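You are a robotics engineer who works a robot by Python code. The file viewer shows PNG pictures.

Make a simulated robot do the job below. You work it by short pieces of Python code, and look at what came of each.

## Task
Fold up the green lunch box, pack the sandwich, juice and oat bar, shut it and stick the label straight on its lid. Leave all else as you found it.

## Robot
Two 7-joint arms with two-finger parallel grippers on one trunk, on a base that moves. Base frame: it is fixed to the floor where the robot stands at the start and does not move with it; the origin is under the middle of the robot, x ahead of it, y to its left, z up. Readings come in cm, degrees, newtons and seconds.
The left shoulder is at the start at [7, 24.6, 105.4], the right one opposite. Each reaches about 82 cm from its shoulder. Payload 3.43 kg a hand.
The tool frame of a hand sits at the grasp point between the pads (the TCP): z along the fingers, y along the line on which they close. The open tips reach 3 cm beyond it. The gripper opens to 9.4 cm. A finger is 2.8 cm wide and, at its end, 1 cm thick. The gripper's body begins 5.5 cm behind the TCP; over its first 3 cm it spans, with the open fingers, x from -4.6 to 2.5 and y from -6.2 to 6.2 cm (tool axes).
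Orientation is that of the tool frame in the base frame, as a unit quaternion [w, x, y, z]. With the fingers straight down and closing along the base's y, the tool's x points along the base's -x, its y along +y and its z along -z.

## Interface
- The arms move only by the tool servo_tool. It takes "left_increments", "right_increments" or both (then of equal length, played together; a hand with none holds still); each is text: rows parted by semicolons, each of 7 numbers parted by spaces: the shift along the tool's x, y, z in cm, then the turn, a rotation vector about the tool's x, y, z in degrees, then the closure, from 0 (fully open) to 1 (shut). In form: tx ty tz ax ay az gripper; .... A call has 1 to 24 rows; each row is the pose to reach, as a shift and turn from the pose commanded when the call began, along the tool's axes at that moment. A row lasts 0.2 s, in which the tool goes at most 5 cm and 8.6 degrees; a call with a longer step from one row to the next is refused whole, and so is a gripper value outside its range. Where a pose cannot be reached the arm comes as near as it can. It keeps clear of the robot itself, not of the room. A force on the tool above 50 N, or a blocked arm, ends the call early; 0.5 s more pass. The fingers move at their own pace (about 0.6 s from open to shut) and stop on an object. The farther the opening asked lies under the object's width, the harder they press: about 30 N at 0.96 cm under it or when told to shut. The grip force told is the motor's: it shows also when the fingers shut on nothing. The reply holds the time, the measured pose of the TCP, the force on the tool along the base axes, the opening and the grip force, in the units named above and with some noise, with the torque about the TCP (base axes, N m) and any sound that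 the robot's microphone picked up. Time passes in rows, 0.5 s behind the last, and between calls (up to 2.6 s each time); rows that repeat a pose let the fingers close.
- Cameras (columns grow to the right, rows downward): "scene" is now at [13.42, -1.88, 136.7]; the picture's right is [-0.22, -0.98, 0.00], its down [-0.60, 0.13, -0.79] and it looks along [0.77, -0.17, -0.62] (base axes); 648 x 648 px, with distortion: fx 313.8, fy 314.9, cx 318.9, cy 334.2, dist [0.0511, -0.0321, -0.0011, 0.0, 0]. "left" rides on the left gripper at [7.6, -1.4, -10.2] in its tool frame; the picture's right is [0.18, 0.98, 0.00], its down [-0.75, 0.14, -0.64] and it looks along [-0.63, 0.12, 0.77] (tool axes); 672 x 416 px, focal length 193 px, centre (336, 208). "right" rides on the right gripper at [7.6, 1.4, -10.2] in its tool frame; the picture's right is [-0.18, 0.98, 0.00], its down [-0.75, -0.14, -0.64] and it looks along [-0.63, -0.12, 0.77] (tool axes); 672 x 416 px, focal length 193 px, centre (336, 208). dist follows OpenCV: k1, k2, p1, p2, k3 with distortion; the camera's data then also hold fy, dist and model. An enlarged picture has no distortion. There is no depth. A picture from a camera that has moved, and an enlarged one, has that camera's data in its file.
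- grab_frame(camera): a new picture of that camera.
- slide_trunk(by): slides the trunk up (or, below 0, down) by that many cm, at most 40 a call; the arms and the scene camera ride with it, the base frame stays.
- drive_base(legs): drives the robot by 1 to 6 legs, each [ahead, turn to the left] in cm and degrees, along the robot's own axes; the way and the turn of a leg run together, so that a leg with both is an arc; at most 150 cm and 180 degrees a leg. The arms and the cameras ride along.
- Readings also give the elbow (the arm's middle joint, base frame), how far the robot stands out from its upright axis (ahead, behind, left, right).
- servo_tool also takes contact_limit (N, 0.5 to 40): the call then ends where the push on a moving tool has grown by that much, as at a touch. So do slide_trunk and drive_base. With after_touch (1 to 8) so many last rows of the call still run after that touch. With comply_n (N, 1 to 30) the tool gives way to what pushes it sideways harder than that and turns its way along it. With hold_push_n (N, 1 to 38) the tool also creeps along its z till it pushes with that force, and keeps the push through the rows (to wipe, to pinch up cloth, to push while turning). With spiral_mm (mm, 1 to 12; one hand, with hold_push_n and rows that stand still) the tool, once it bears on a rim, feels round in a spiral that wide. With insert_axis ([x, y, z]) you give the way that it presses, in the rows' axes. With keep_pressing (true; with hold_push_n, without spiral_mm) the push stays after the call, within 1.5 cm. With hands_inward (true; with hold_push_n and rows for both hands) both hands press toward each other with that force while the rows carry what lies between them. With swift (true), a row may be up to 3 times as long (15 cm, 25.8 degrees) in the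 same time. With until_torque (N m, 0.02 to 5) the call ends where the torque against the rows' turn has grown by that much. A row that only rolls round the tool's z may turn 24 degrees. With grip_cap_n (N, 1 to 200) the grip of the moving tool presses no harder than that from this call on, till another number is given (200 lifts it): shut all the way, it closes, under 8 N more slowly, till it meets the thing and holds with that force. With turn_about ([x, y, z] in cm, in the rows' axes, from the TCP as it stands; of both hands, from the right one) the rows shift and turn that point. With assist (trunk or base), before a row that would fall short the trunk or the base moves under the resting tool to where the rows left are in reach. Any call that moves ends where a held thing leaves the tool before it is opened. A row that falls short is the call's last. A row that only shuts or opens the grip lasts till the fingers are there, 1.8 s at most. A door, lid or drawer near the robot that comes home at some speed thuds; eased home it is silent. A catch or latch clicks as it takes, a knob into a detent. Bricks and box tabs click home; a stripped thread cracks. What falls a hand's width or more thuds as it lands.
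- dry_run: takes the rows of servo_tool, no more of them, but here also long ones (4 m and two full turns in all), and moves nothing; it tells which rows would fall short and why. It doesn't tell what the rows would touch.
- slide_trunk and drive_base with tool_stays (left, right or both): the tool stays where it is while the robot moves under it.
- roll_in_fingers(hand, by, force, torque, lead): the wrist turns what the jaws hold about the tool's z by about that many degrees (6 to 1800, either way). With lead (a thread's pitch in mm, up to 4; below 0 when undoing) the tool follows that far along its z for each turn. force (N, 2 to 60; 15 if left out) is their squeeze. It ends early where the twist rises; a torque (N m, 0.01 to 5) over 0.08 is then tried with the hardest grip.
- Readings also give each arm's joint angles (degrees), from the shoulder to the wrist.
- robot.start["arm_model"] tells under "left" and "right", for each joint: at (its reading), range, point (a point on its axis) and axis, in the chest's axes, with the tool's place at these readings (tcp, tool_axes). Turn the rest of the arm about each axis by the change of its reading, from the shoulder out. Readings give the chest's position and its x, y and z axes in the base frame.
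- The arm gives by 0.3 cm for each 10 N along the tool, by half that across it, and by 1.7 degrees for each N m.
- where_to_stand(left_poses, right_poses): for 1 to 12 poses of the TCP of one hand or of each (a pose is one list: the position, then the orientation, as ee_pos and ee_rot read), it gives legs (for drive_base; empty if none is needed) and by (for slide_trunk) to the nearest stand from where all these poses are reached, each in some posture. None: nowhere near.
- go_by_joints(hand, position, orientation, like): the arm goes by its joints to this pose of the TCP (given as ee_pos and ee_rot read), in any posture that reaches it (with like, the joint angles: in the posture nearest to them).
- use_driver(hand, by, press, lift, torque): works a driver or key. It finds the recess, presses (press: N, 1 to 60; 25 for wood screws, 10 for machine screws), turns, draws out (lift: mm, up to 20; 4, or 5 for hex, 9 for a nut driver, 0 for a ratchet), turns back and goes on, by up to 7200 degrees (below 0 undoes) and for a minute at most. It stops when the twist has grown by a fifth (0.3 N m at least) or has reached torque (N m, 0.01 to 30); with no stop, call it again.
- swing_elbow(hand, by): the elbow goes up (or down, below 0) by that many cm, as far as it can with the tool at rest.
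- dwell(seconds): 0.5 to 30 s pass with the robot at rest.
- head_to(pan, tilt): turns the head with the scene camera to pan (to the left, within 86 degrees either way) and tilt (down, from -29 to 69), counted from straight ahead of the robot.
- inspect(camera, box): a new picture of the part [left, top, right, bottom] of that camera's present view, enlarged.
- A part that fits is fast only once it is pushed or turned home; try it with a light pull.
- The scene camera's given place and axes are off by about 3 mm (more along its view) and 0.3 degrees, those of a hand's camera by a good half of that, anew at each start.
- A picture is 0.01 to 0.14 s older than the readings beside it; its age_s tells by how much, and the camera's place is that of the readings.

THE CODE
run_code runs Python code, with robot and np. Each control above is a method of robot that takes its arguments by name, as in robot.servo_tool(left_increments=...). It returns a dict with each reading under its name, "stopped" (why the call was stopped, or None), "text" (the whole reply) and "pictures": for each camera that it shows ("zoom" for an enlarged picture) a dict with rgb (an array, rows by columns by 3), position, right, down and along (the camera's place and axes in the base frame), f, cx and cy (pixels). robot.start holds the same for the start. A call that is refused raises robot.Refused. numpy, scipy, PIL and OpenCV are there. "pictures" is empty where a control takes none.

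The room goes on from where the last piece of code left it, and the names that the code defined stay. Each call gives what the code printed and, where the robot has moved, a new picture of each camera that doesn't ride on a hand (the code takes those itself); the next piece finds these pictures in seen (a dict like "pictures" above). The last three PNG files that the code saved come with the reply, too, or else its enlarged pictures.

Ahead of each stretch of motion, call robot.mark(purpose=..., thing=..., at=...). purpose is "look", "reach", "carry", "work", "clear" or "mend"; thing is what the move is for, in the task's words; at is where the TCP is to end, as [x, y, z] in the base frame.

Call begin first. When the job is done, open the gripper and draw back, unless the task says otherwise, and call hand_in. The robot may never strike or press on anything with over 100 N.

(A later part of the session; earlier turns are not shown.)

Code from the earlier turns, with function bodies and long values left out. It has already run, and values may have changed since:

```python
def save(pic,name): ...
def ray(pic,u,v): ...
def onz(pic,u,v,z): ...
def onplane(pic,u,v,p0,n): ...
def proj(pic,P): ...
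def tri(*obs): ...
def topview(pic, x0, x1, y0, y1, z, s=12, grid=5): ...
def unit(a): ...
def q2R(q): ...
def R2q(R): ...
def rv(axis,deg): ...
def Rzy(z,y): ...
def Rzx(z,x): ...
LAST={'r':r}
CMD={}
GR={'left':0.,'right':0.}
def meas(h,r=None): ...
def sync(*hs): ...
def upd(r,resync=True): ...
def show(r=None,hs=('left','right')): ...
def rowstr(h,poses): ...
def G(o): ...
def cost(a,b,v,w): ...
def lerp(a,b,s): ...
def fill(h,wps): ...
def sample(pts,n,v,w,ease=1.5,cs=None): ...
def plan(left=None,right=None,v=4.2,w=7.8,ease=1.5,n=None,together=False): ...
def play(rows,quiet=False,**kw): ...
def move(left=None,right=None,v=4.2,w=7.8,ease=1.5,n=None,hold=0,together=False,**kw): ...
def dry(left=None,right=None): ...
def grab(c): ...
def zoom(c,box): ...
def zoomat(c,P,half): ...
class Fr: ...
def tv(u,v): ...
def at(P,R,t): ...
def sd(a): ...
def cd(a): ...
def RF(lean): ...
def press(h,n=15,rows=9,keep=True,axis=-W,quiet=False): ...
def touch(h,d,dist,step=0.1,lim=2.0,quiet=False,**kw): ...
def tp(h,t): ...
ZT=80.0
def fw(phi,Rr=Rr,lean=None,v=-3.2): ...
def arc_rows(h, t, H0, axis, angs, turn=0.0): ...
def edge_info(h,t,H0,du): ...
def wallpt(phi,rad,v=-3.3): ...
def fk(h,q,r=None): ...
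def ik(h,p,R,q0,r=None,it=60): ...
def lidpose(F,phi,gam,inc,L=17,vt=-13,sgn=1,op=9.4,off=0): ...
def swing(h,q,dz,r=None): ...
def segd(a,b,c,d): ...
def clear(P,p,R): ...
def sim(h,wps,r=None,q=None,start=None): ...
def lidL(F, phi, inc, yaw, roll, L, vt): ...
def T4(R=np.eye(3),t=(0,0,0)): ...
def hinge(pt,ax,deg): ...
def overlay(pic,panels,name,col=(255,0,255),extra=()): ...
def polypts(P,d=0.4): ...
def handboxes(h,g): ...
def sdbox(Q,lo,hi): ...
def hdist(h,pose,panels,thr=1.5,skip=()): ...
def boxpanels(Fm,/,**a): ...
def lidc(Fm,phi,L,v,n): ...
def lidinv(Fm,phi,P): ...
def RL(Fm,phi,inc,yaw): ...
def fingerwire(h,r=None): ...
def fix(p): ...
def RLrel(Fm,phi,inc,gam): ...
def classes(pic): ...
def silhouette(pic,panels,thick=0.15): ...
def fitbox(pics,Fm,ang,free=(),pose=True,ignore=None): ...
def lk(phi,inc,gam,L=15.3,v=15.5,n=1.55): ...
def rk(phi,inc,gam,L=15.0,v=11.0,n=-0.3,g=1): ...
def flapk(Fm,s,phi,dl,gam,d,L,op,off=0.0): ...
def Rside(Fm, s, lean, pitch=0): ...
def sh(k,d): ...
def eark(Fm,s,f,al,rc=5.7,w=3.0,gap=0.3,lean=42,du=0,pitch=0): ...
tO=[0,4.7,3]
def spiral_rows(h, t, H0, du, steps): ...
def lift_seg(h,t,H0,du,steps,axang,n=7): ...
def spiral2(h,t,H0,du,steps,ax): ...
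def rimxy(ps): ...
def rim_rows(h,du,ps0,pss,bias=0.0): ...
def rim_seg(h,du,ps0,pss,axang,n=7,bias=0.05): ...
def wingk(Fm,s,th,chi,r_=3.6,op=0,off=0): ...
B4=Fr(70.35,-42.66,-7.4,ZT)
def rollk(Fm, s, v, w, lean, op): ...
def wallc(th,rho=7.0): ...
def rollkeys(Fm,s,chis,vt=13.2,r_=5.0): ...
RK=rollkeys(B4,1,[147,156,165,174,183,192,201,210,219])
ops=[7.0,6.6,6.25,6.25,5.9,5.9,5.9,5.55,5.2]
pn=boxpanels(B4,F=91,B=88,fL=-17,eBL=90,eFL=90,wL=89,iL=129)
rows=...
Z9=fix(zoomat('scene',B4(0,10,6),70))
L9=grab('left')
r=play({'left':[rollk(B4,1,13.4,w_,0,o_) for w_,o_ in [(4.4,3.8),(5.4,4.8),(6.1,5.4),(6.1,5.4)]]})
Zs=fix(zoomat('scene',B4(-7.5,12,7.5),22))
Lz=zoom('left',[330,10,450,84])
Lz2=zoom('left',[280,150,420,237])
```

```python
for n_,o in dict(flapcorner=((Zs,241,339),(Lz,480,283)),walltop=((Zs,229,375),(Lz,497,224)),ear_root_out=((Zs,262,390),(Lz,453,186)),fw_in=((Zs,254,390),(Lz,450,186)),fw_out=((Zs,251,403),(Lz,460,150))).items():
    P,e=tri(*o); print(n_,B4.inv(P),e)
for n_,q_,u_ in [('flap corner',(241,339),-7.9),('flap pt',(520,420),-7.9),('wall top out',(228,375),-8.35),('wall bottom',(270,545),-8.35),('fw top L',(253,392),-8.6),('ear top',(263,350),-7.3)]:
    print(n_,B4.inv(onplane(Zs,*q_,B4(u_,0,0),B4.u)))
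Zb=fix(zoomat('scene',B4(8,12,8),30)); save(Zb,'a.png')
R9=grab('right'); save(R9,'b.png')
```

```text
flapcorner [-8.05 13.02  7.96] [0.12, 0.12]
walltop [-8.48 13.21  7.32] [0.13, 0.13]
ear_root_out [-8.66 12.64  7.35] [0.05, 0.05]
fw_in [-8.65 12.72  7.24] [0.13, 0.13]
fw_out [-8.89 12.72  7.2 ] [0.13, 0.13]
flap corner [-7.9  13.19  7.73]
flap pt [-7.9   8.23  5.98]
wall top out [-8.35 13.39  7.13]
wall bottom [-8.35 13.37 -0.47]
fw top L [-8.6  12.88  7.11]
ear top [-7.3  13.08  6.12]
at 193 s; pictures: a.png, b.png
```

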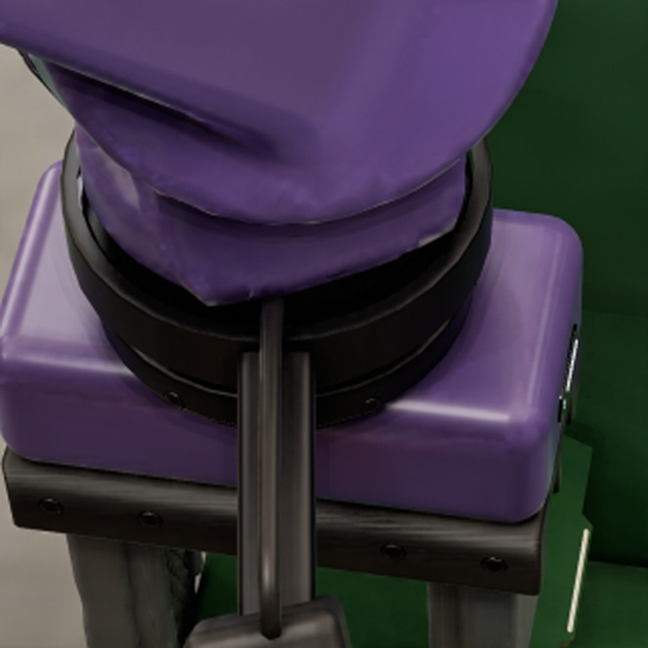

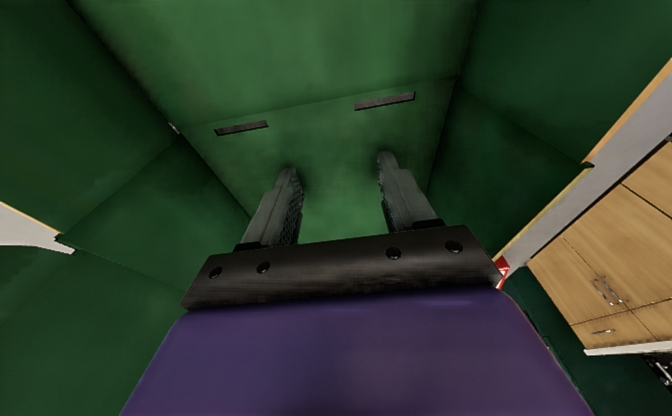

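```python
sync('left'); print(B4.inv(tp('left',[0,2.7,3])))
rows=[rollk(B4,1,13.45,w_,ln,o_) for w_,ln,o_ in [(6.5,7,4.9),(6.9,14,4.2),(7.2,21,3.4),(7.4,27,2.7),(7.45,29,2.2),(7.45,29,2.2)]]
r=play({'left':rows})
Zs=fix(zoomat('scene',B4(-5,12,7.5),28)); save(Zs,'a.png')
robot.mark(purpose='work',thing='green lunch box: roll the left side wall over the ears',at=list(B4(0,12.5,6.2)))
rows=[rollk(B4,1,13.4,w_,ln,2.2) for w_,ln in [(7.25,27),(7.05,24),(6.85,21),(6.65,17),(6.45,13),(6.25,9),(6.05,5),(5.8,2),(5.5,0),(5.2,0),(5.2,0),(5.2,0)]]
r=play({'left':rows},contact_limit=24); print(B4.inv(tp('left',[0,-1.1,3])))
Zs=fix(zoomat('scene',B4(-5,12,7.5),28)); save(Zs,'b.png'); save(grab('left'),'c.png')
```

```text
[-0.04 13.33  6.15]
t 194.7 stopped: None ["left joints allow a turn about the tool's z of: [240.0, -190.0]"]
  left p [ 72.13 -29.08  90.55] F [-1.8  1.6 -0.4] M [0.02 0.06 0.  ] open 2.17 gf 0.8 elb [ 55.31   0.9  125.89] q [115  30  43 100 -27 -44  35]
t 197.4 stopped: stopped in row 11 (left hand): the force on the tool changed by as much as was asked; the commanded pose now lies on the row's line, as far along as the tool got ["left joints allow a turn about the tool's z of: [260.0, -110.0]", "stopped in row 11 (left hand): the force on the tool changed by as much as was asked; the commanded pose now lies on the row's line, as far along as the tool got"]
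  left p [ 72.07 -30.73  89.46] F [-2.8 -0.1  1.1] M [-0.1   0.09 -0.01] open 2.38 gf 7.2 elb [ 55.74 -11.99 131.44] q [125   2  33  97 -30 -49  58]
[ 0.2  10.9   6.48]
at 197 s; pictures: scene, a.png, b.png, c.png
```

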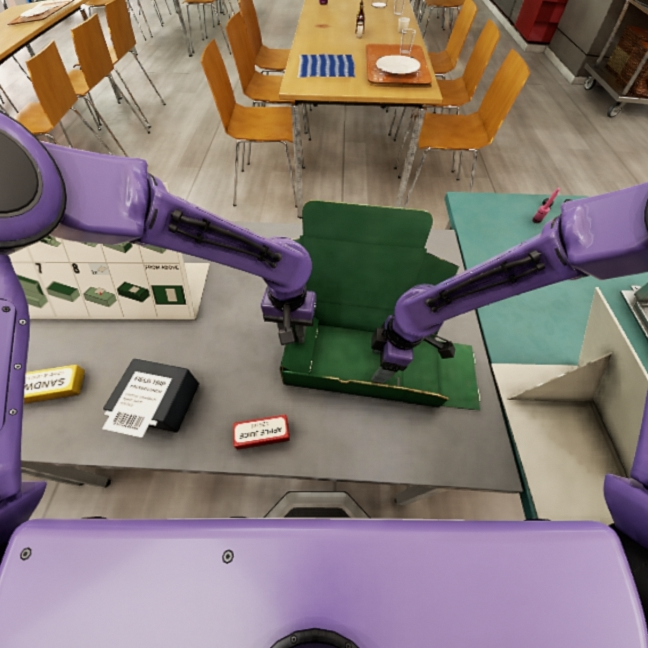

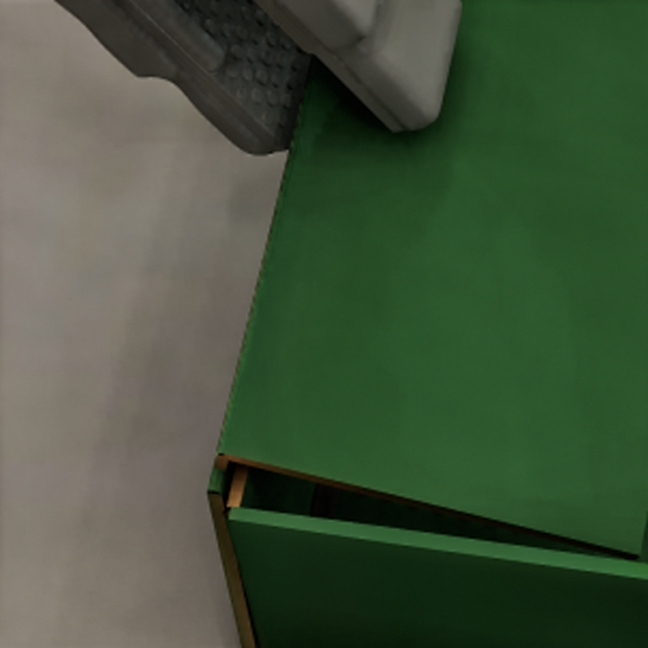

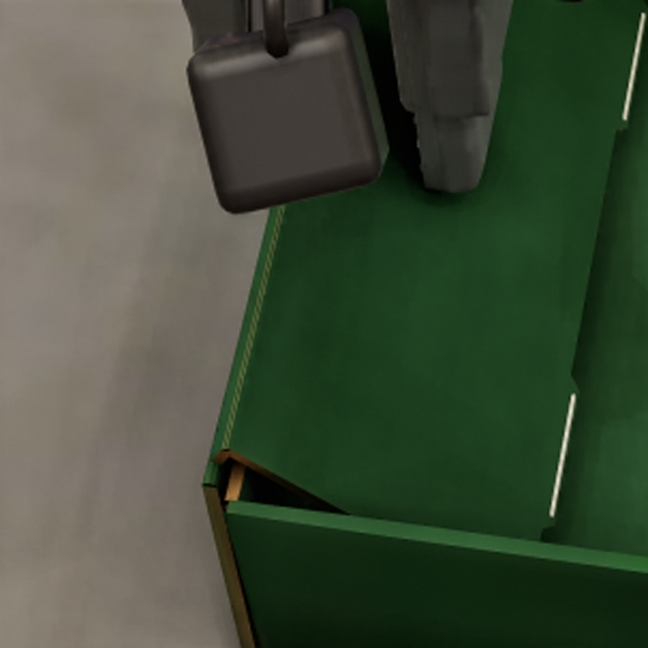

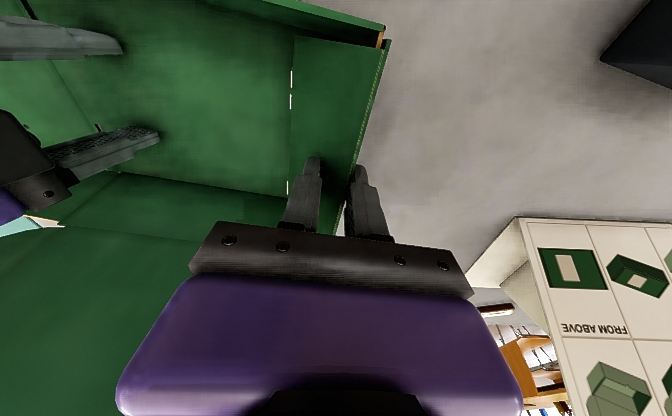

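```python
print(CMD, GR)
pz=zoomat('scene',B4(0,5,5),130); save(pz,'a.png')
pl=grab('left'); save(pl,'b.png')
pr=grab('right'); save(pr,'c.png')
```

```text
{'left': (array([ 72.07, -30.73,  89.46]), array([[-0.99,  0.12,  0.01],
       [ 0.12,  0.99, -0.02],
       [-0.01, -0.02, -1.  ]])), 'right': (array([ 68.36, -50.37,  83.49]), array([[-0.11, -0.99,  0.01],
       [-0.98,  0.11,  0.17],
       [-0.17,  0.  , -0.99]]))} {'left': 0.7659574468085106, 'right': 0.36170212765957455}
at 197 s; pictures: a.png, b.png, c.png
```

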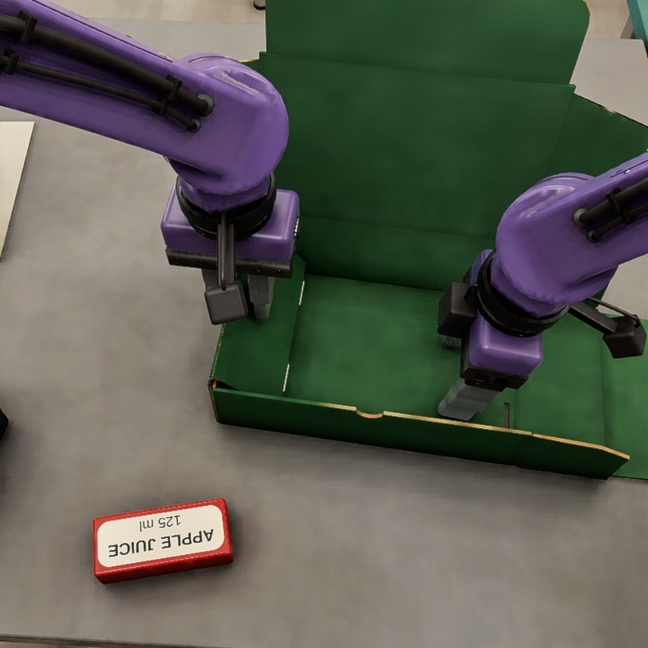

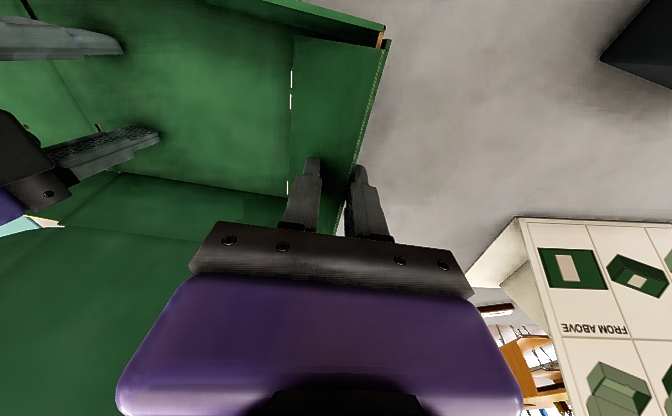

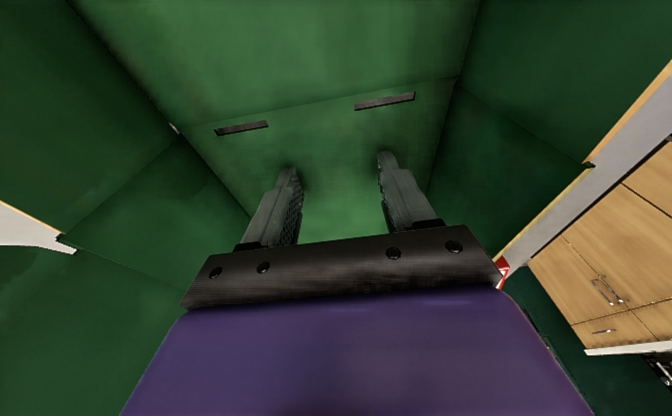

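```python
import inspect as _insp
z1=zoomat('left',B4(-8,12,6.5),45); save(z1,'a.png')
z2=zoomat('scene',B4(-8,11,6),25); save(z2,'b.png')
z3=zoomat('scene',B4(8,10,5),35); save(z3,'c.png')
```

```text
at 197 s; pictures: a.png, b.png, c.png
```

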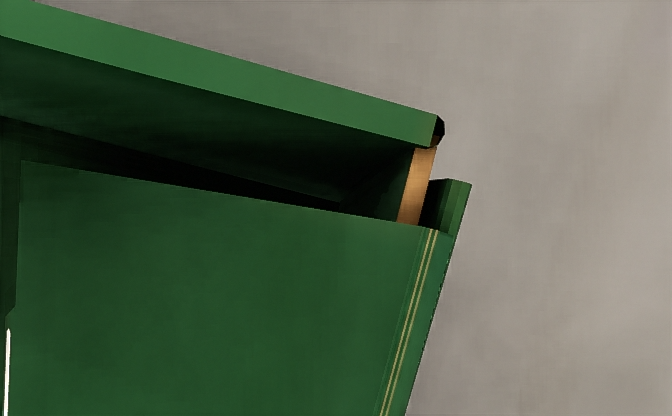

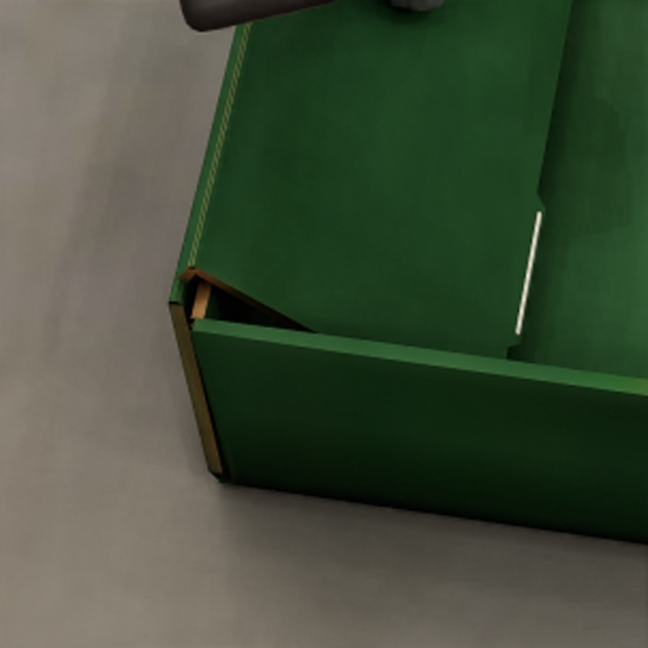

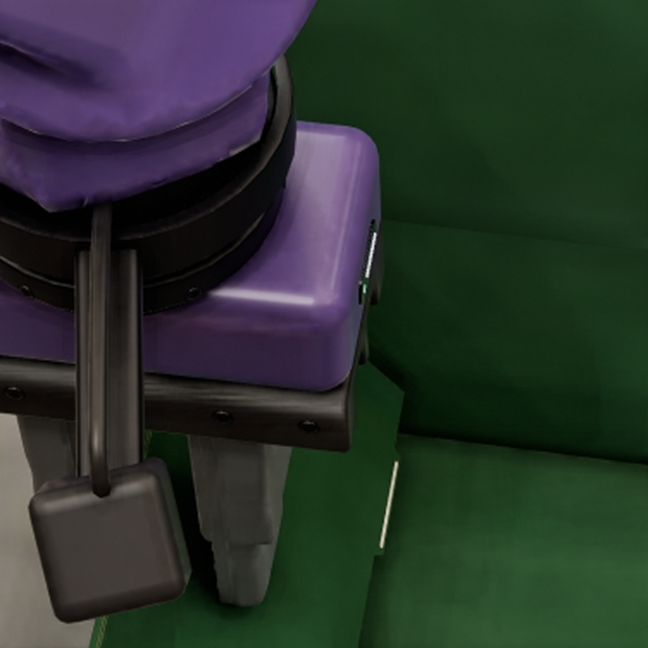

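```python
r=LAST['r']; print({k:r[k] for k in r if 'open' in k or 'grip' in k})
print('outer',B4.inv(tp('left',[0,1.2,3])),'inner',B4.inv(tp('left',[0,-1.2,3])))
k1=rollk(B4,1,13.35,7.3,12,2.2); k2=rollk(B4,1,13.35,7.9,25,1.7); k3=rollk(B4,1,13.3,8.25,30,0.8)
sim('left',[k1,k2,k3])
robot.mark(purpose='mend',thing='left side wall of the lunch box',at=[float(x) for x in k3[0]])
rows=[]
p0,R0=CMD['left']
def rk(v,w,l,op,gop=None):
    p,R,g=rollk(B4,1,v,w,l,op); return (p,R,g if gop is None else G(gop))
rows=[rk(13.35,6.9,5,2.2),rk(13.35,7.3,11,2.2),rk(13.35,7.6,17,2.2),rk(13.35,7.85,23,2.1,1.8),rk(13.35,8.05,28,1.75,1.4),rk(13.3,8.2,30,1.3,0.8),rk(13.3,8.25,30,0.9,0.8),rk(13.3,8.25,30,0.8,0.8)]
r=play({'left':rows},contact_limit=15)
print('outer',B4.inv(tp('left',[0,.4,3])),'inner',B4.inv(tp('left',[0,-.4,3])))
z1=zoomat('left',B4(-4,12.5,8),100); save(z1,'a.png')
z2=zoomat('scene',B4(-1,11,7),50); save(z2,'b.png')
```

```text
{'left_opening': 2.38, 'right_opening': 5.99}
outer [ 0.19 13.2   6.44] inner [ 0.21 10.8   6.48]
left p [ 72.01 -29.87  90.46] err 0.00 q [123  14  36 100 -30 -46  49] elb [ 55.49  -6.49 130.47] wr [ 72.51 -25.95 109.05] (np.float64(21.8), 'cam', 'disp1')
left p [ 72.13 -28.93  90.98] err 0.00 q [118  27  41 101 -28 -44  38] elb [ 54.85  -0.32 127.32] wr [ 73.16 -20.97 108.2 ] (np.float64(19.3), 'cam', 'disp1')
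left p [ 72.21 -28.33  91.05] err 0.00 q [115  32  43 101 -26 -44  33] elb [ 54.33   1.89 125.67] wr [ 73.43 -18.91 107.5 ] (np.float64(18.1), 'cam', 'disp1')
t 199.6 stopped: None ["left joints allow a turn about the tool's z of: [230.0, -190.0]"]
  left p [ 72.16 -28.4   91.02] F [-0.4  0.8  0.6] M [0.   0.   0.04] open 0.91 gf 0.2 elb [ 54.43   1.47 125.63] q [116  31  42 101 -25 -44  32]
outer [-0.04 13.23  8.22] inner [-0.04 12.53  8.62]
at 200 s; pictures: scene, a.png, b.png
```

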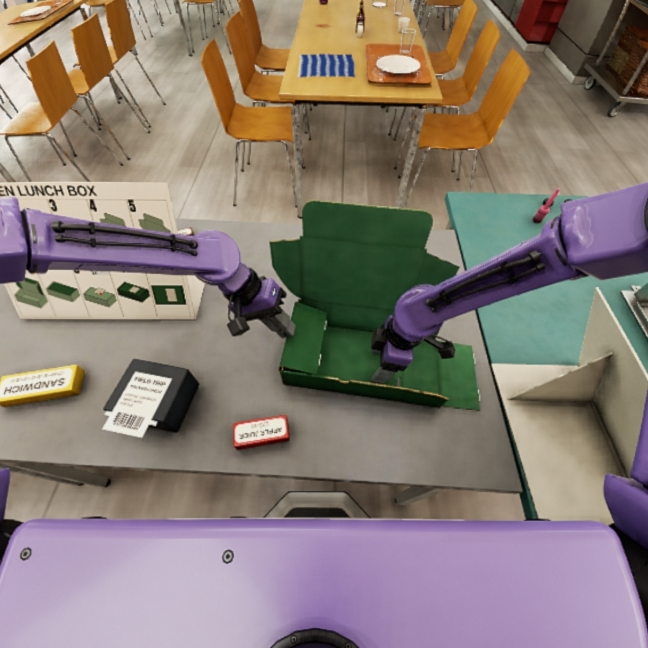

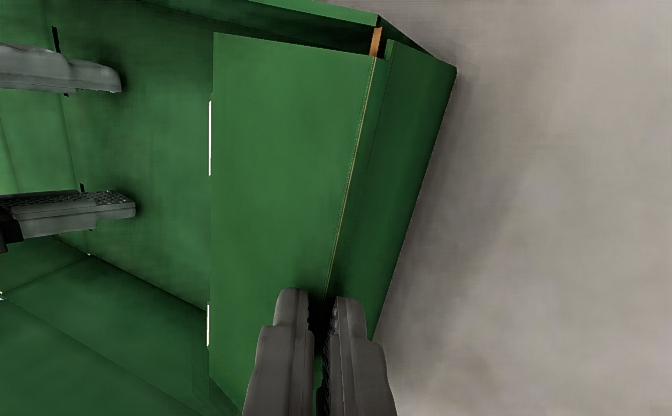

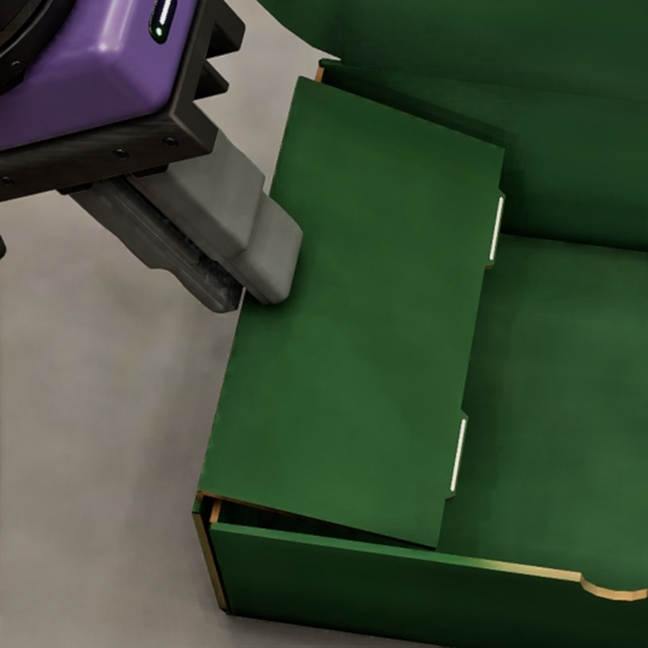

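```python
z1=zoomat('left',B4(-8,12.9,8),30); save(z1,'a.png')
z2=zoomat('scene',B4(-8,12.5,7.5),14); save(z2,'b.png')
z3=zoomat('scene',B4(8.5,12.5,7.5),18); save(z3,'c.png')
for z in (z1,z2,z3): print(z['rgb'].shape,z['f'])
```

```text
(416, 672, 3) 1335.5
(648, 648, 3) 3609.4
(648, 648, 3) 3609.4
at 200 s; pictures: a.png, b.png, c.png
```

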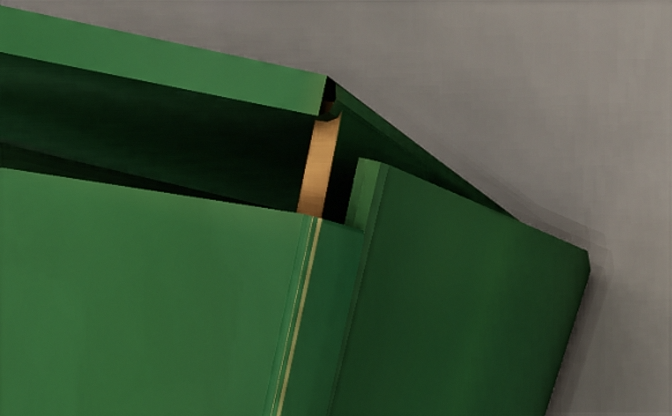

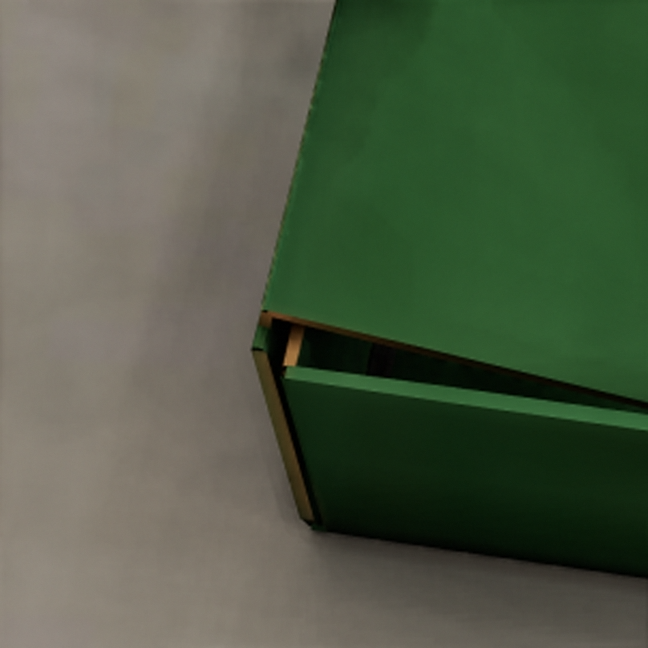

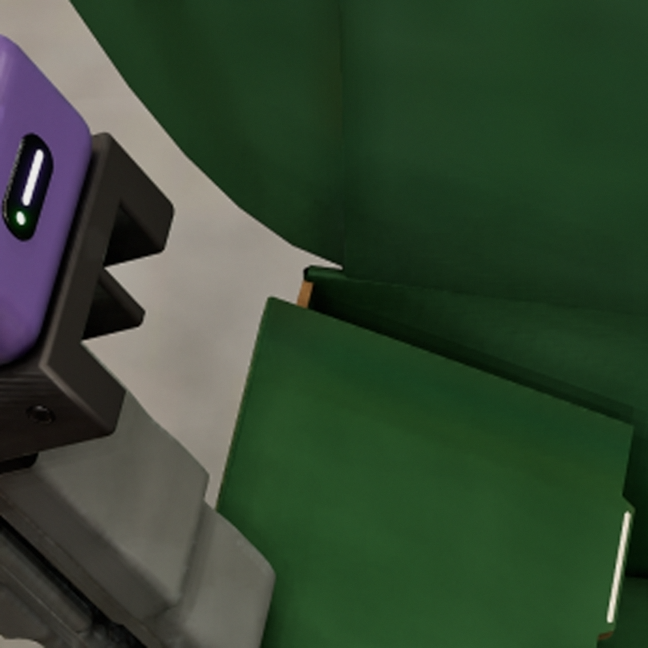

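```python
def rin(v,w,l,op,gop=None,s=1,Fm=None):
    Fm=Fm or B4
    R_=Rside(Fm,s,l); return (at(Fm(0,s*v,w),R_,[0,-s*op/2,3]),R_,G(op if gop is None else gop))
n=12
rows=[rin(12.55-0.45*min(1,(i+1)/6),8.62-1.8*(i+1)/n,30-16*(i+1)/n,0.8) for i in range(n)]
robot.mark(purpose='work',thing='left side wall of the lunch box',at=[float(x) for x in rows[-1][0]])
r=play({'left':rows},contact_limit=34)
print(r['text'])
o=r['left_opening']
print('outer',B4.inv(tp('left',[0,o/2,3])),'inner',B4.inv(tp('left',[0,-o/2,3])))
z1=zoomat('left',B4(-4,12.5,7),100); save(z1,'a.png')
z2=zoomat('scene',B4(-1,11,7),50); save(z2,'b.png')
```

```text
!! off left 0.79 0.5
t 202.5 stopped: None ["left joints allow a turn about the tool's z of: [250.0, -170.0]"]
  left p [ 71.99 -29.52  90.42] F [-4.2  1.7 20.2] M [-0.16 -0.03  0.01] open 1.25 gf 12.5 elb [ 55.7   -5.26 129.74] q [122  16  37  99 -29 -46  47]
time: 202.5
left_ee_pos: [71.99, -29.52, 90.42]
left_ee_rot: [-0.01, 0.062, 0.99, -0.125]
left_force: [-4.2, 1.7, 20.2]
left_moment: [-0.16, -0.03, 0.01]
left_opening: 1.25
left_finger_force: 12.5
left_joint angles: [122.0, 16.2, 36.8, 99.4, -29.3, -45.5, 47.0]
left_elbow: [55.7, -5.26, 129.74]
right_ee_pos: [68.41, -50.24, 83.48]
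right_ee_rot: [0.063, -0.666, 0.741, 0.059]
right_force: [4.5, -3.9, 27.1]
right_still pressing with: 27
right_moment: [-0.36, -0.44, -0.17]
right_opening: 5.99
right_finger_force: 0.0
right_joint angles: [124.0, 15.1, 21.3, 111.0, -41.8, -25.2, -30.4]
right_elbow: [56.91, -67.38, 130.3]
left joints allow a turn about the tool's z of: [250.0, -170.0]
trunk travel left (down, up): [-74.8, 9.2]
robot x, y, heading: [24.0, -37.29, 1.3]
stands out: [54.7, 27.2, 38.2, 37.7]
chest position: [23.7, -37.07, 116.7]
chest axes: [[0.9997, 0.0223, 0.0046], [-0.0223, 0.9998, -0.0003], [-0.0046, 0.0002, 1.0]]
head pan, tilt: [0.0, 57.9]
outer [-0.08 13.1   7.36] inner [-0.07 11.89  7.67]
at 203 s; pictures: scene, a.png, b.png
```

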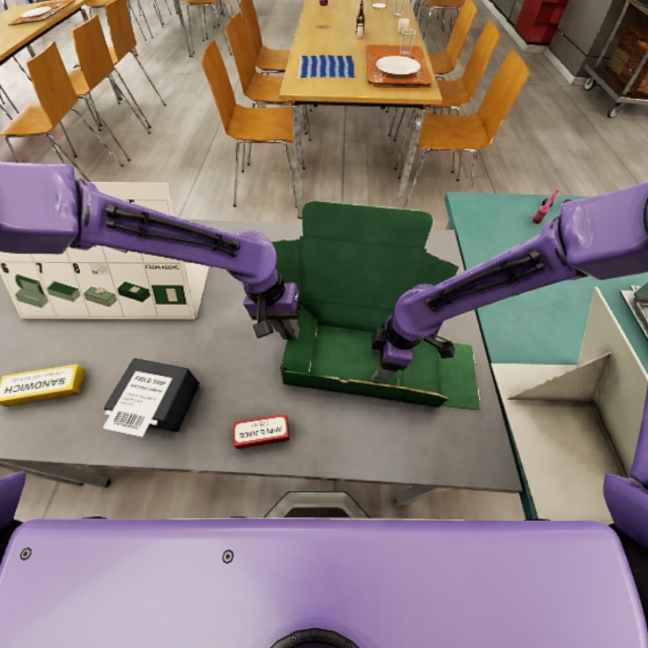

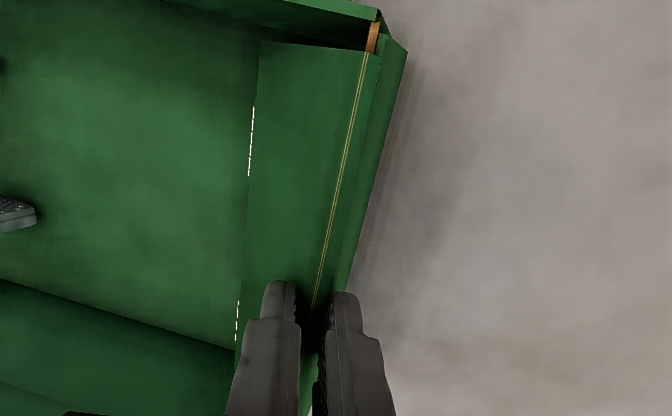

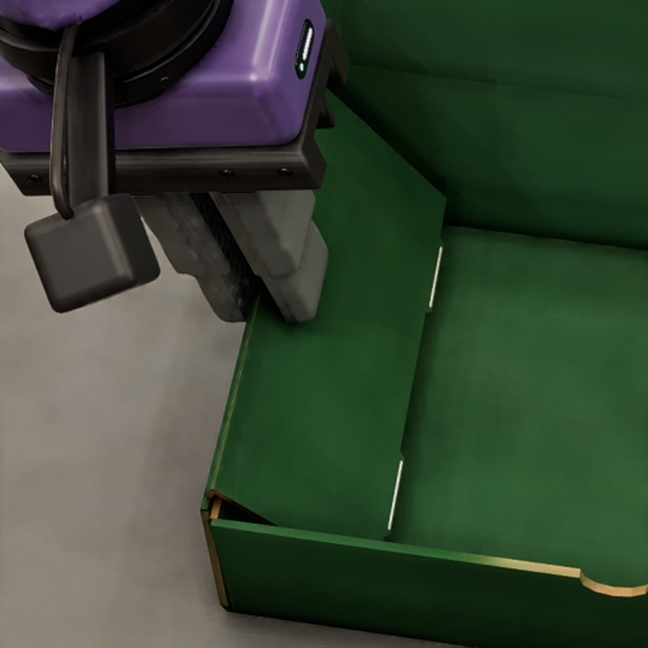

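```python
z1=zoomat('left',B4(-8,12.7,7.8),30); save(z1,'a.png')
z2=zoomat('scene',B4(-8,11.5,7.0),24); save(z2,'b.png')
pz=fix(zoomat('scene',B4(3,0,10),170))
z3=zoomat('scene',B4(7,10,7),28); save(z3,'c.png')
```

```text
(pics, Fm, ang, free=(), pose=True, ignore=None)
at 203 s; pictures: a.png, b.png, c.png
```

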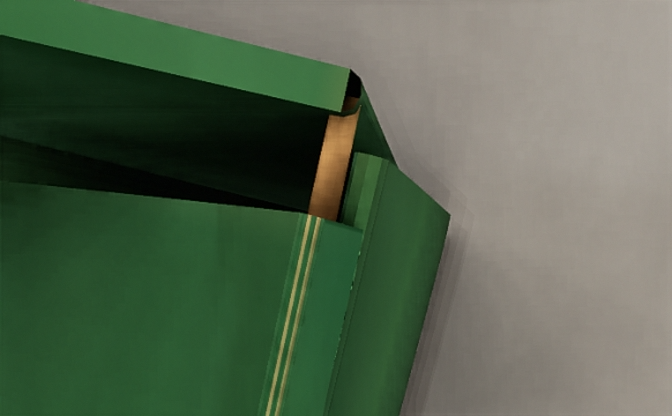

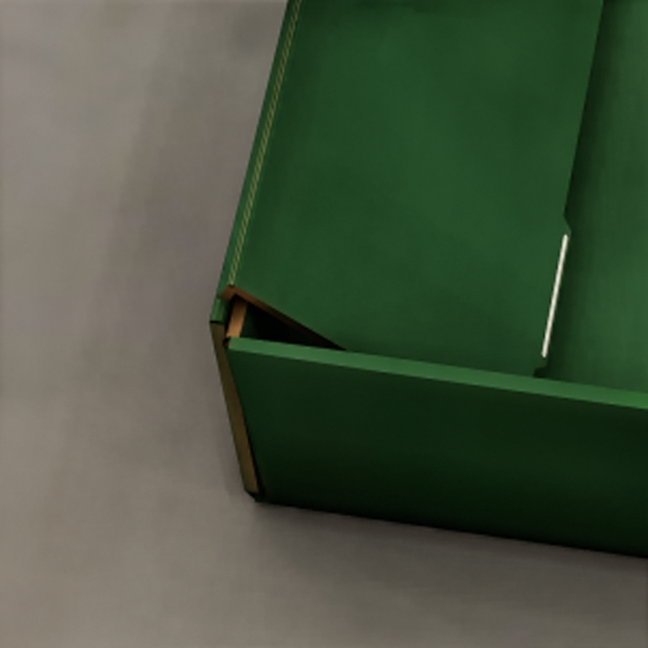

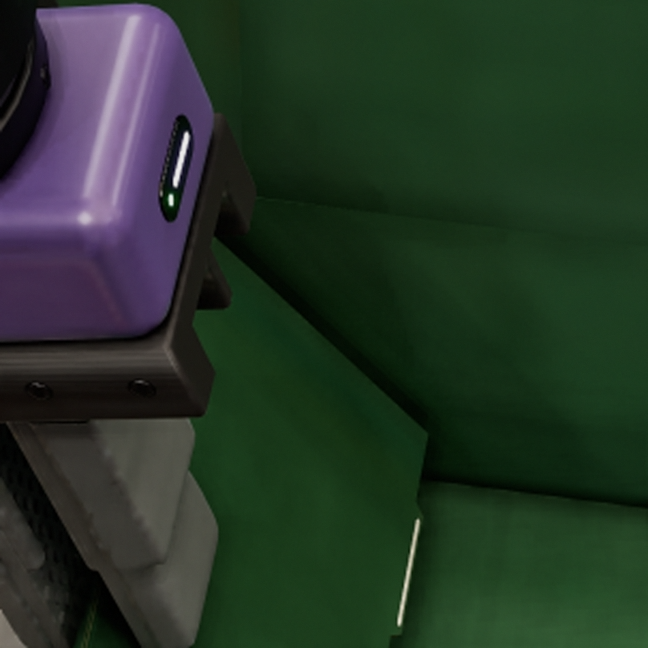

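```python
n=8
rows=[rin(11.85,6.85-1.0*(i+1)/n,14-4*(i+1)/n,1.25,1.2) for i in range(n)]
r=play({'left':rows},contact_limit=17)
o=r['left_opening']; print(r.get('sound'),[k for k in r if 'sound' in k or 'heard' in k])
print('outer',B4.inv(tp('left',[0,o/2,3])),'inner',B4.inv(tp('left',[0,-o/2,3])))
z1=zoomat('left',B4(-8,12.7,7.8),30); save(z1,'a.png')
z2=zoomat('scene',B4(-1,11,7),50); save(z2,'b.png')
```

```text
!! off left 0.72 0.5
t 204.5 stopped: None ["left joints allow a turn about the tool's z of: [250.0, -170.0]"]
  left p [ 72.15 -29.7   89.4 ] F [-1.1 -1.  17.1] M [-0.09  0.11  0.01] open 1.57 gf 9.8 elb [ 56.27  -7.54 129.82] q [122  12  35  98 -30 -45  50]
None []
outer [ 0.11 13.31  6.31] inner [ 0.12 11.77  6.59]
at 205 s; pictures: scene, a.png, b.png
```

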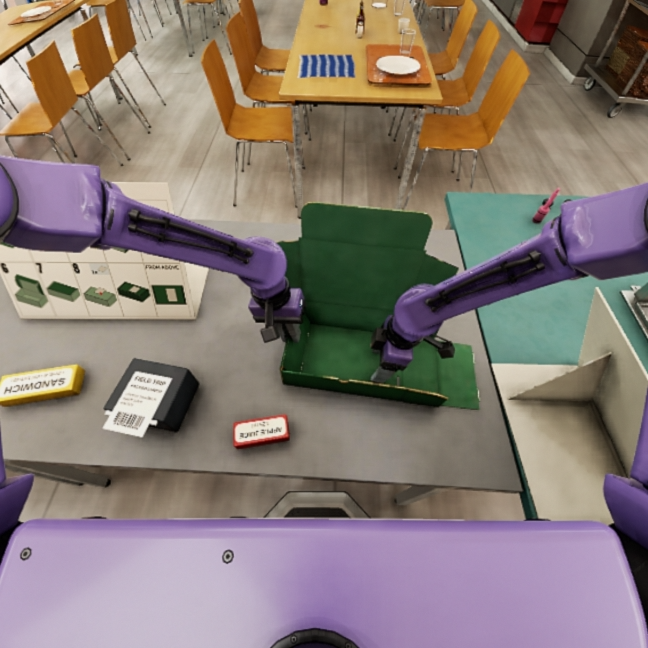

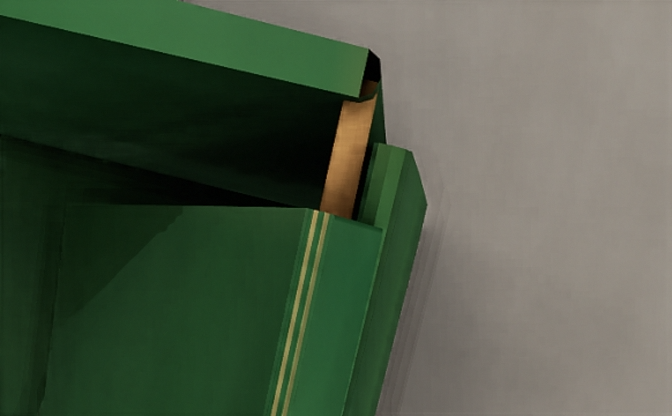

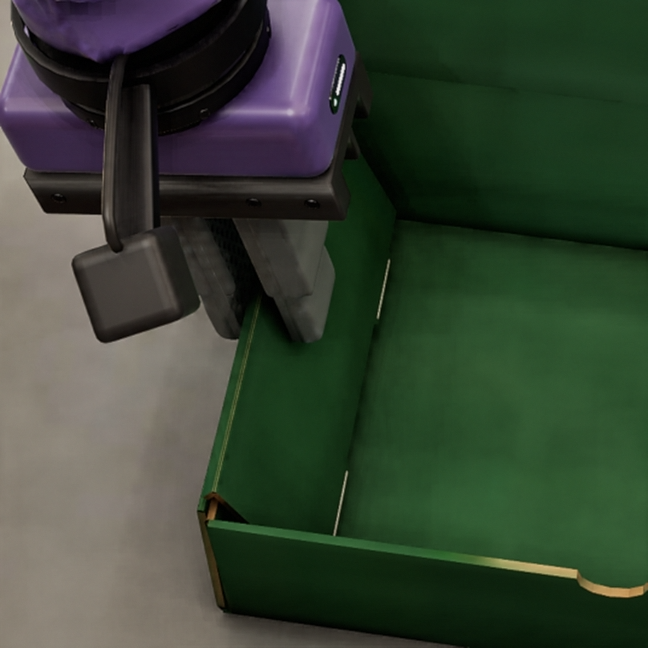

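```python
n=12
rows=[]
for i in range(n):
    t=(i+1)/n
    R_=Rside(B4,1,10*max(0,1-t*1.6))
    rows.append((at(B4(0,12.55+0.03*t,5.7-2.9*t),R_,[0,0,3]),R_,G(1.2)))
r=play({'left':rows},contact_limit=17)
o=r['left_opening']; print([l for l in r['text'].split('\n') if 'ound' in l or 'lick' in l])
print('outer',B4.inv(tp('left',[0,o/2,3])),'inner',B4.inv(tp('left',[0,-o/2,3])))
z1=zoomat('left',B4(-8,12.7,7.8),30); save(z1,'a.png')
z2=zoomat('scene',B4(-1,11,5),50); save(z2,'b.png')
```

```text
t 208.4 stopped: None ["left joints allow a turn about the tool's z of: [260.0, -100.0]"]
  left p [ 71.99 -29.99  86.32] F [ 0.4  4.1 12. ] M [-0.12  0.01  0.07] open 1.48 gf 8.0 elb [ 56.6  -13.45 129.48] q [121   0  31  94 -31 -46  57]
[]
outer [-0.01 13.5   3.32] inner [-0.   12.02  3.32]
at 208 s; pictures: scene, a.png, b.png
```

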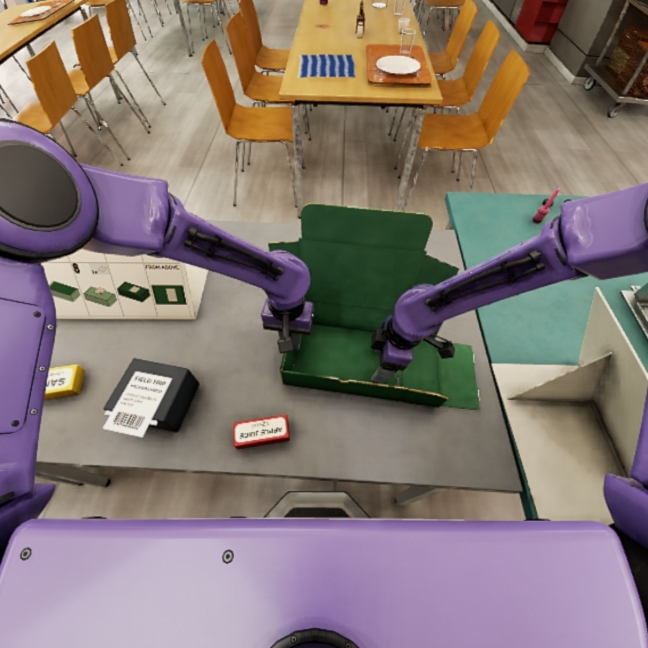

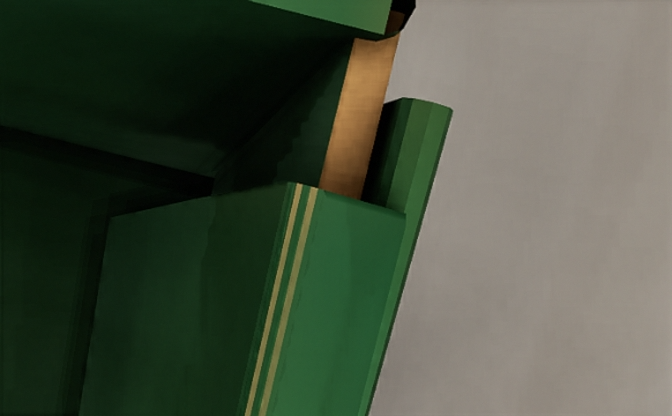

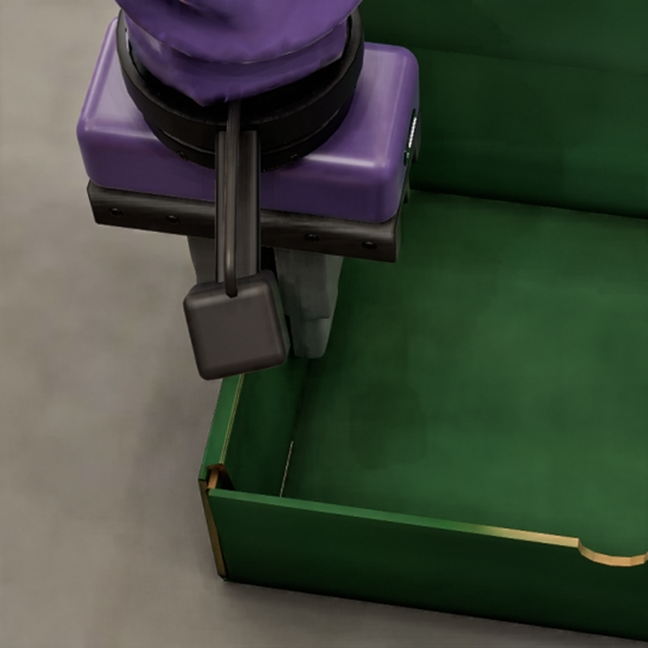

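```python
R_=Rside(B4,1,0)
pa=at(B4(0,12.7,3.25),R_,[0,0,3])
r=play({'left':[(pa,R_,G(0.7)),(pa,R_,1.0),(pa,R_,1.0),(pa,R_,1.0)]})
print(r['text'])
o=r['left_opening']
print('outer',B4.inv(tp('left',[0,o/2,3])),'inner',B4.inv(tp('left',[0,-o/2,3])))
z1=zoomat('left',B4(-5,11.7,3),70); save(z1,'a.png')
z2=zoomat('scene',B4(-1,11,5),50); save(z2,'b.png')
```

```text
t 209.3 stopped: None ["left joints allow a turn about the tool's z of: [260.0, -110.0]"]
  left p [ 71.94 -29.96  86.11] F [ 3.1 -0.5 -0.4] M [0.   0.07 0.04] open 1.27 gf 26.8 elb [ 56.9  -13.58 129.72] q [122   0  31  95 -31 -46  57]
time: 209.3
left_ee_pos: [71.94, -29.96, 86.11]
left_ee_rot: [0.0, 0.063, 0.998, 0.001]
left_force: [3.1, -0.5, -0.4]
left_mean force: [2.73, 0.66, 1.4]
left_moment: [0.0, 0.07, 0.04]
left_opening: 1.27
left_finger_force: 26.8
left_joint angles: [121.5, -0.2, 30.6, 94.8, -31.3, -45.5, 56.8]
left_elbow: [56.9, -13.58, 129.72]
right_ee_pos: [68.31, -50.01, 83.53]
right_ee_rot: [0.062, -0.666, 0.741, 0.06]
right_force: [-1.4, -1.5, 28.4]
right_mean force: [-1.17, -2.06, 29.18]
right_still pressing with: 27
right_moment: [-0.34, -0.52, -0.14]
right_opening: 5.99
right_finger_force: 0.0
right_joint angles: [124.2, 15.0, 21.3, 111.4, -41.9, -25.1, -30.3]
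right_elbow: [56.93, -67.52, 129.9]
left joints allow a turn about the tool's z of: [260.0, -110.0]
trunk travel left (down, up): [-74.8, 9.2]
robot x, y, heading: [24.0, -37.29, 1.3]
stands out: [53.8, 27.2, 31.1, 37.7]
chest position: [23.87, -36.98, 116.84]
chest axes: [[0.9998, 0.0219, 0.0023], [-0.0219, 0.9998, -0.0006], [-0.0023, 0.0006, 1.0]]
head pan, tilt: [0.0, 57.9]
outer [-0.06 13.44  3.11] inner [-0.06 12.17  3.11]
at 209 s; pictures: scene, a.png, b.png
```

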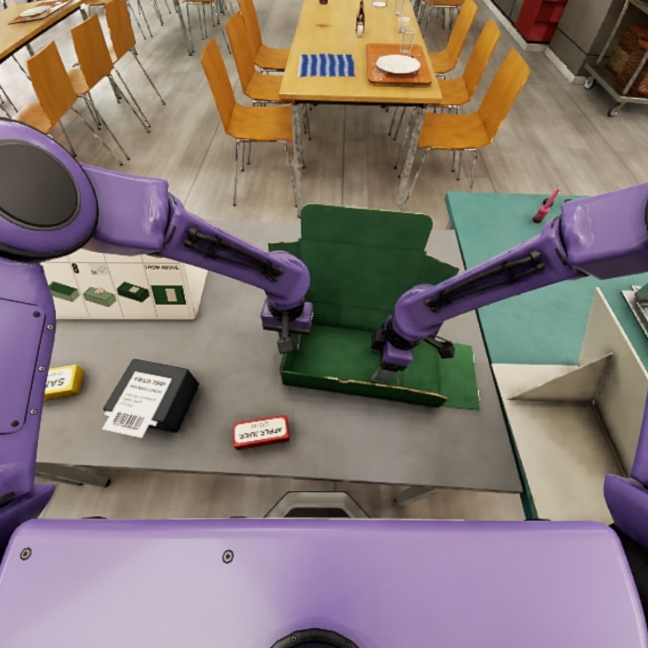

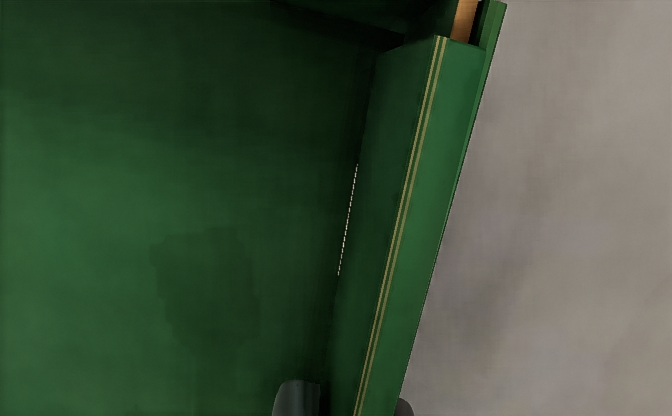

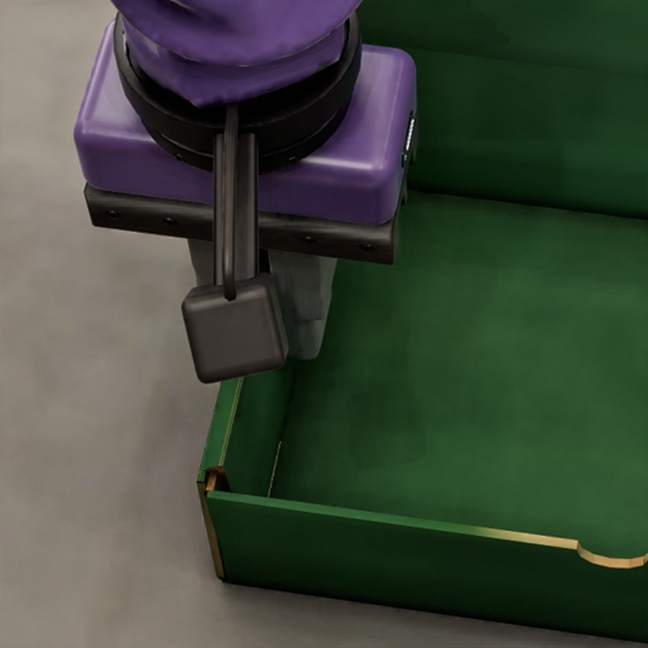

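```python
z1=zoomat('left',B4(-5,12.0,0.4),32); save(z1,'a.png')
z2=zoomat('scene',B4(-4.5,12,2),20); 
import cv2
from PIL import Image
def bright(p,g=0.55): 
    q=dict(p); q['rgb']=(255*(p['rgb']/255.)**g).astype(np.uint8); return q
save(bright(z2),'b.png'); save(bright(z1),'a.png')
z3=zoomat('left',B4(-8,12.7,7.8),30); save(bright(z3),'c.png')
print(B4.inv(z1['position']), B4.inv(z2['position']))
```

```text
[-7.54 11.36 16.37] [-35.03   1.5   65.39]
at 209 s; pictures: b.png, a.png, c.png
```

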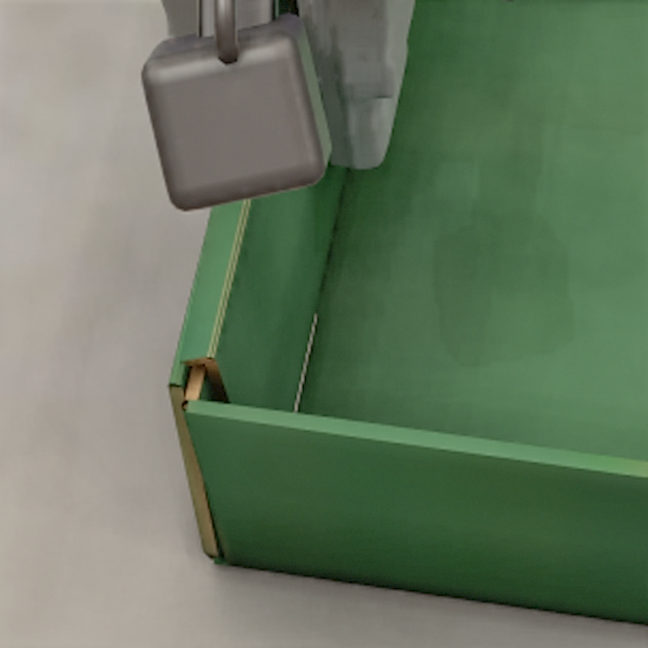

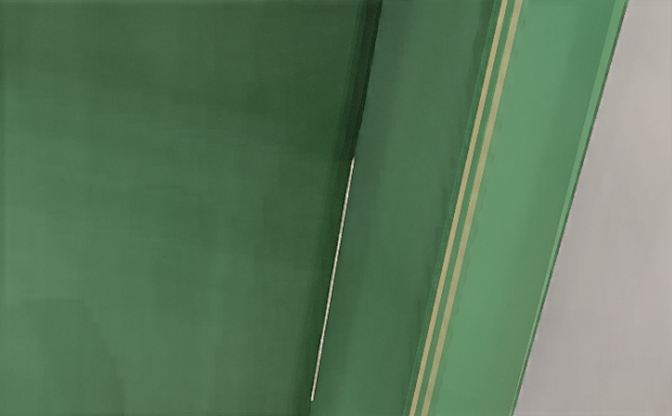

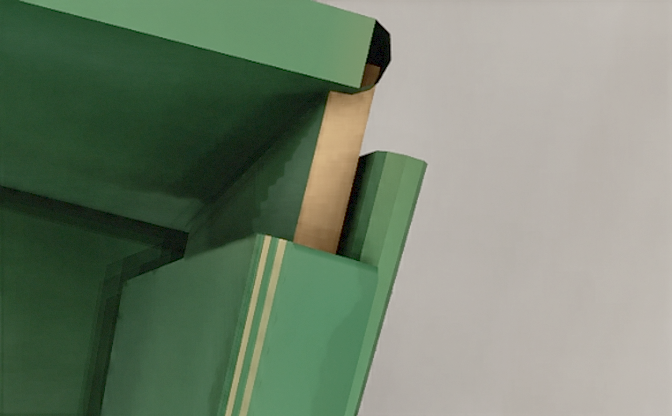

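```python
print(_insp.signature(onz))
def bz(p,px,w): return B4.inv(onz(p,px[0],px[1],ZT+w)) 
try:
    print('tab',bz(z1,(353,160),0.5),bz(z1,(312,398),0.5))
except Exception as e:
    print(e); 
    def bz(p,px,w): return B4.inv(onz(p,px,ZT+w))
    print('tab',bz(z1,(353,160),0.5),bz(z1,(312,398),0.5))
print('flap corner bottom',bz(z3,(123,280),0.8),'flap top',bz(z3,(255,236),8.3),'ridge',bz(z3,(272,238),8.45),'strip outer',bz(z3,(378,268),8.2))
print('wall top outer',bz(z3,(426,163),8.1),'wall inner',bz(z3,(362,157),8.1),'ear',bz(z3,(330,93),7.85),bz(z3,(374,93),7.85),bz(z3,(296,240),7.85),bz(z3,(335,254),7.85))
print('floor corner',bz(z3,(188,233),0.3))
pr=grab('right')
zr=zoom('right',[190,50,490,180]); save(bright(zr),'a.png')
print('slots',[bz(pr,q,0.3) for q in [(215,129),(217,135),(267,120),(268,126),(355,104),(356,110),(414,92),(415,99)]])
```

```text
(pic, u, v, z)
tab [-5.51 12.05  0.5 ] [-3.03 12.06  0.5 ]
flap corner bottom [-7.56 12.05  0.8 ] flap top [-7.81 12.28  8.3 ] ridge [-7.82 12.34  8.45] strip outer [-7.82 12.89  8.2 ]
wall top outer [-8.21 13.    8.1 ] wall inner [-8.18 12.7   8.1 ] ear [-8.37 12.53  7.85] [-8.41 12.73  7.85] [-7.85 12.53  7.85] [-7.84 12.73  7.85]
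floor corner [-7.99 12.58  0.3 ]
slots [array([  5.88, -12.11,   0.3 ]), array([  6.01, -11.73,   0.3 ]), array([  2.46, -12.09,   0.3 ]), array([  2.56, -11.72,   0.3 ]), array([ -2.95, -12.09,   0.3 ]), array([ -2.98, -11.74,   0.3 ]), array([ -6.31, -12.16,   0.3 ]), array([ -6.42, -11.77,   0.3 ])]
at 209 s; pictures: a.png
```

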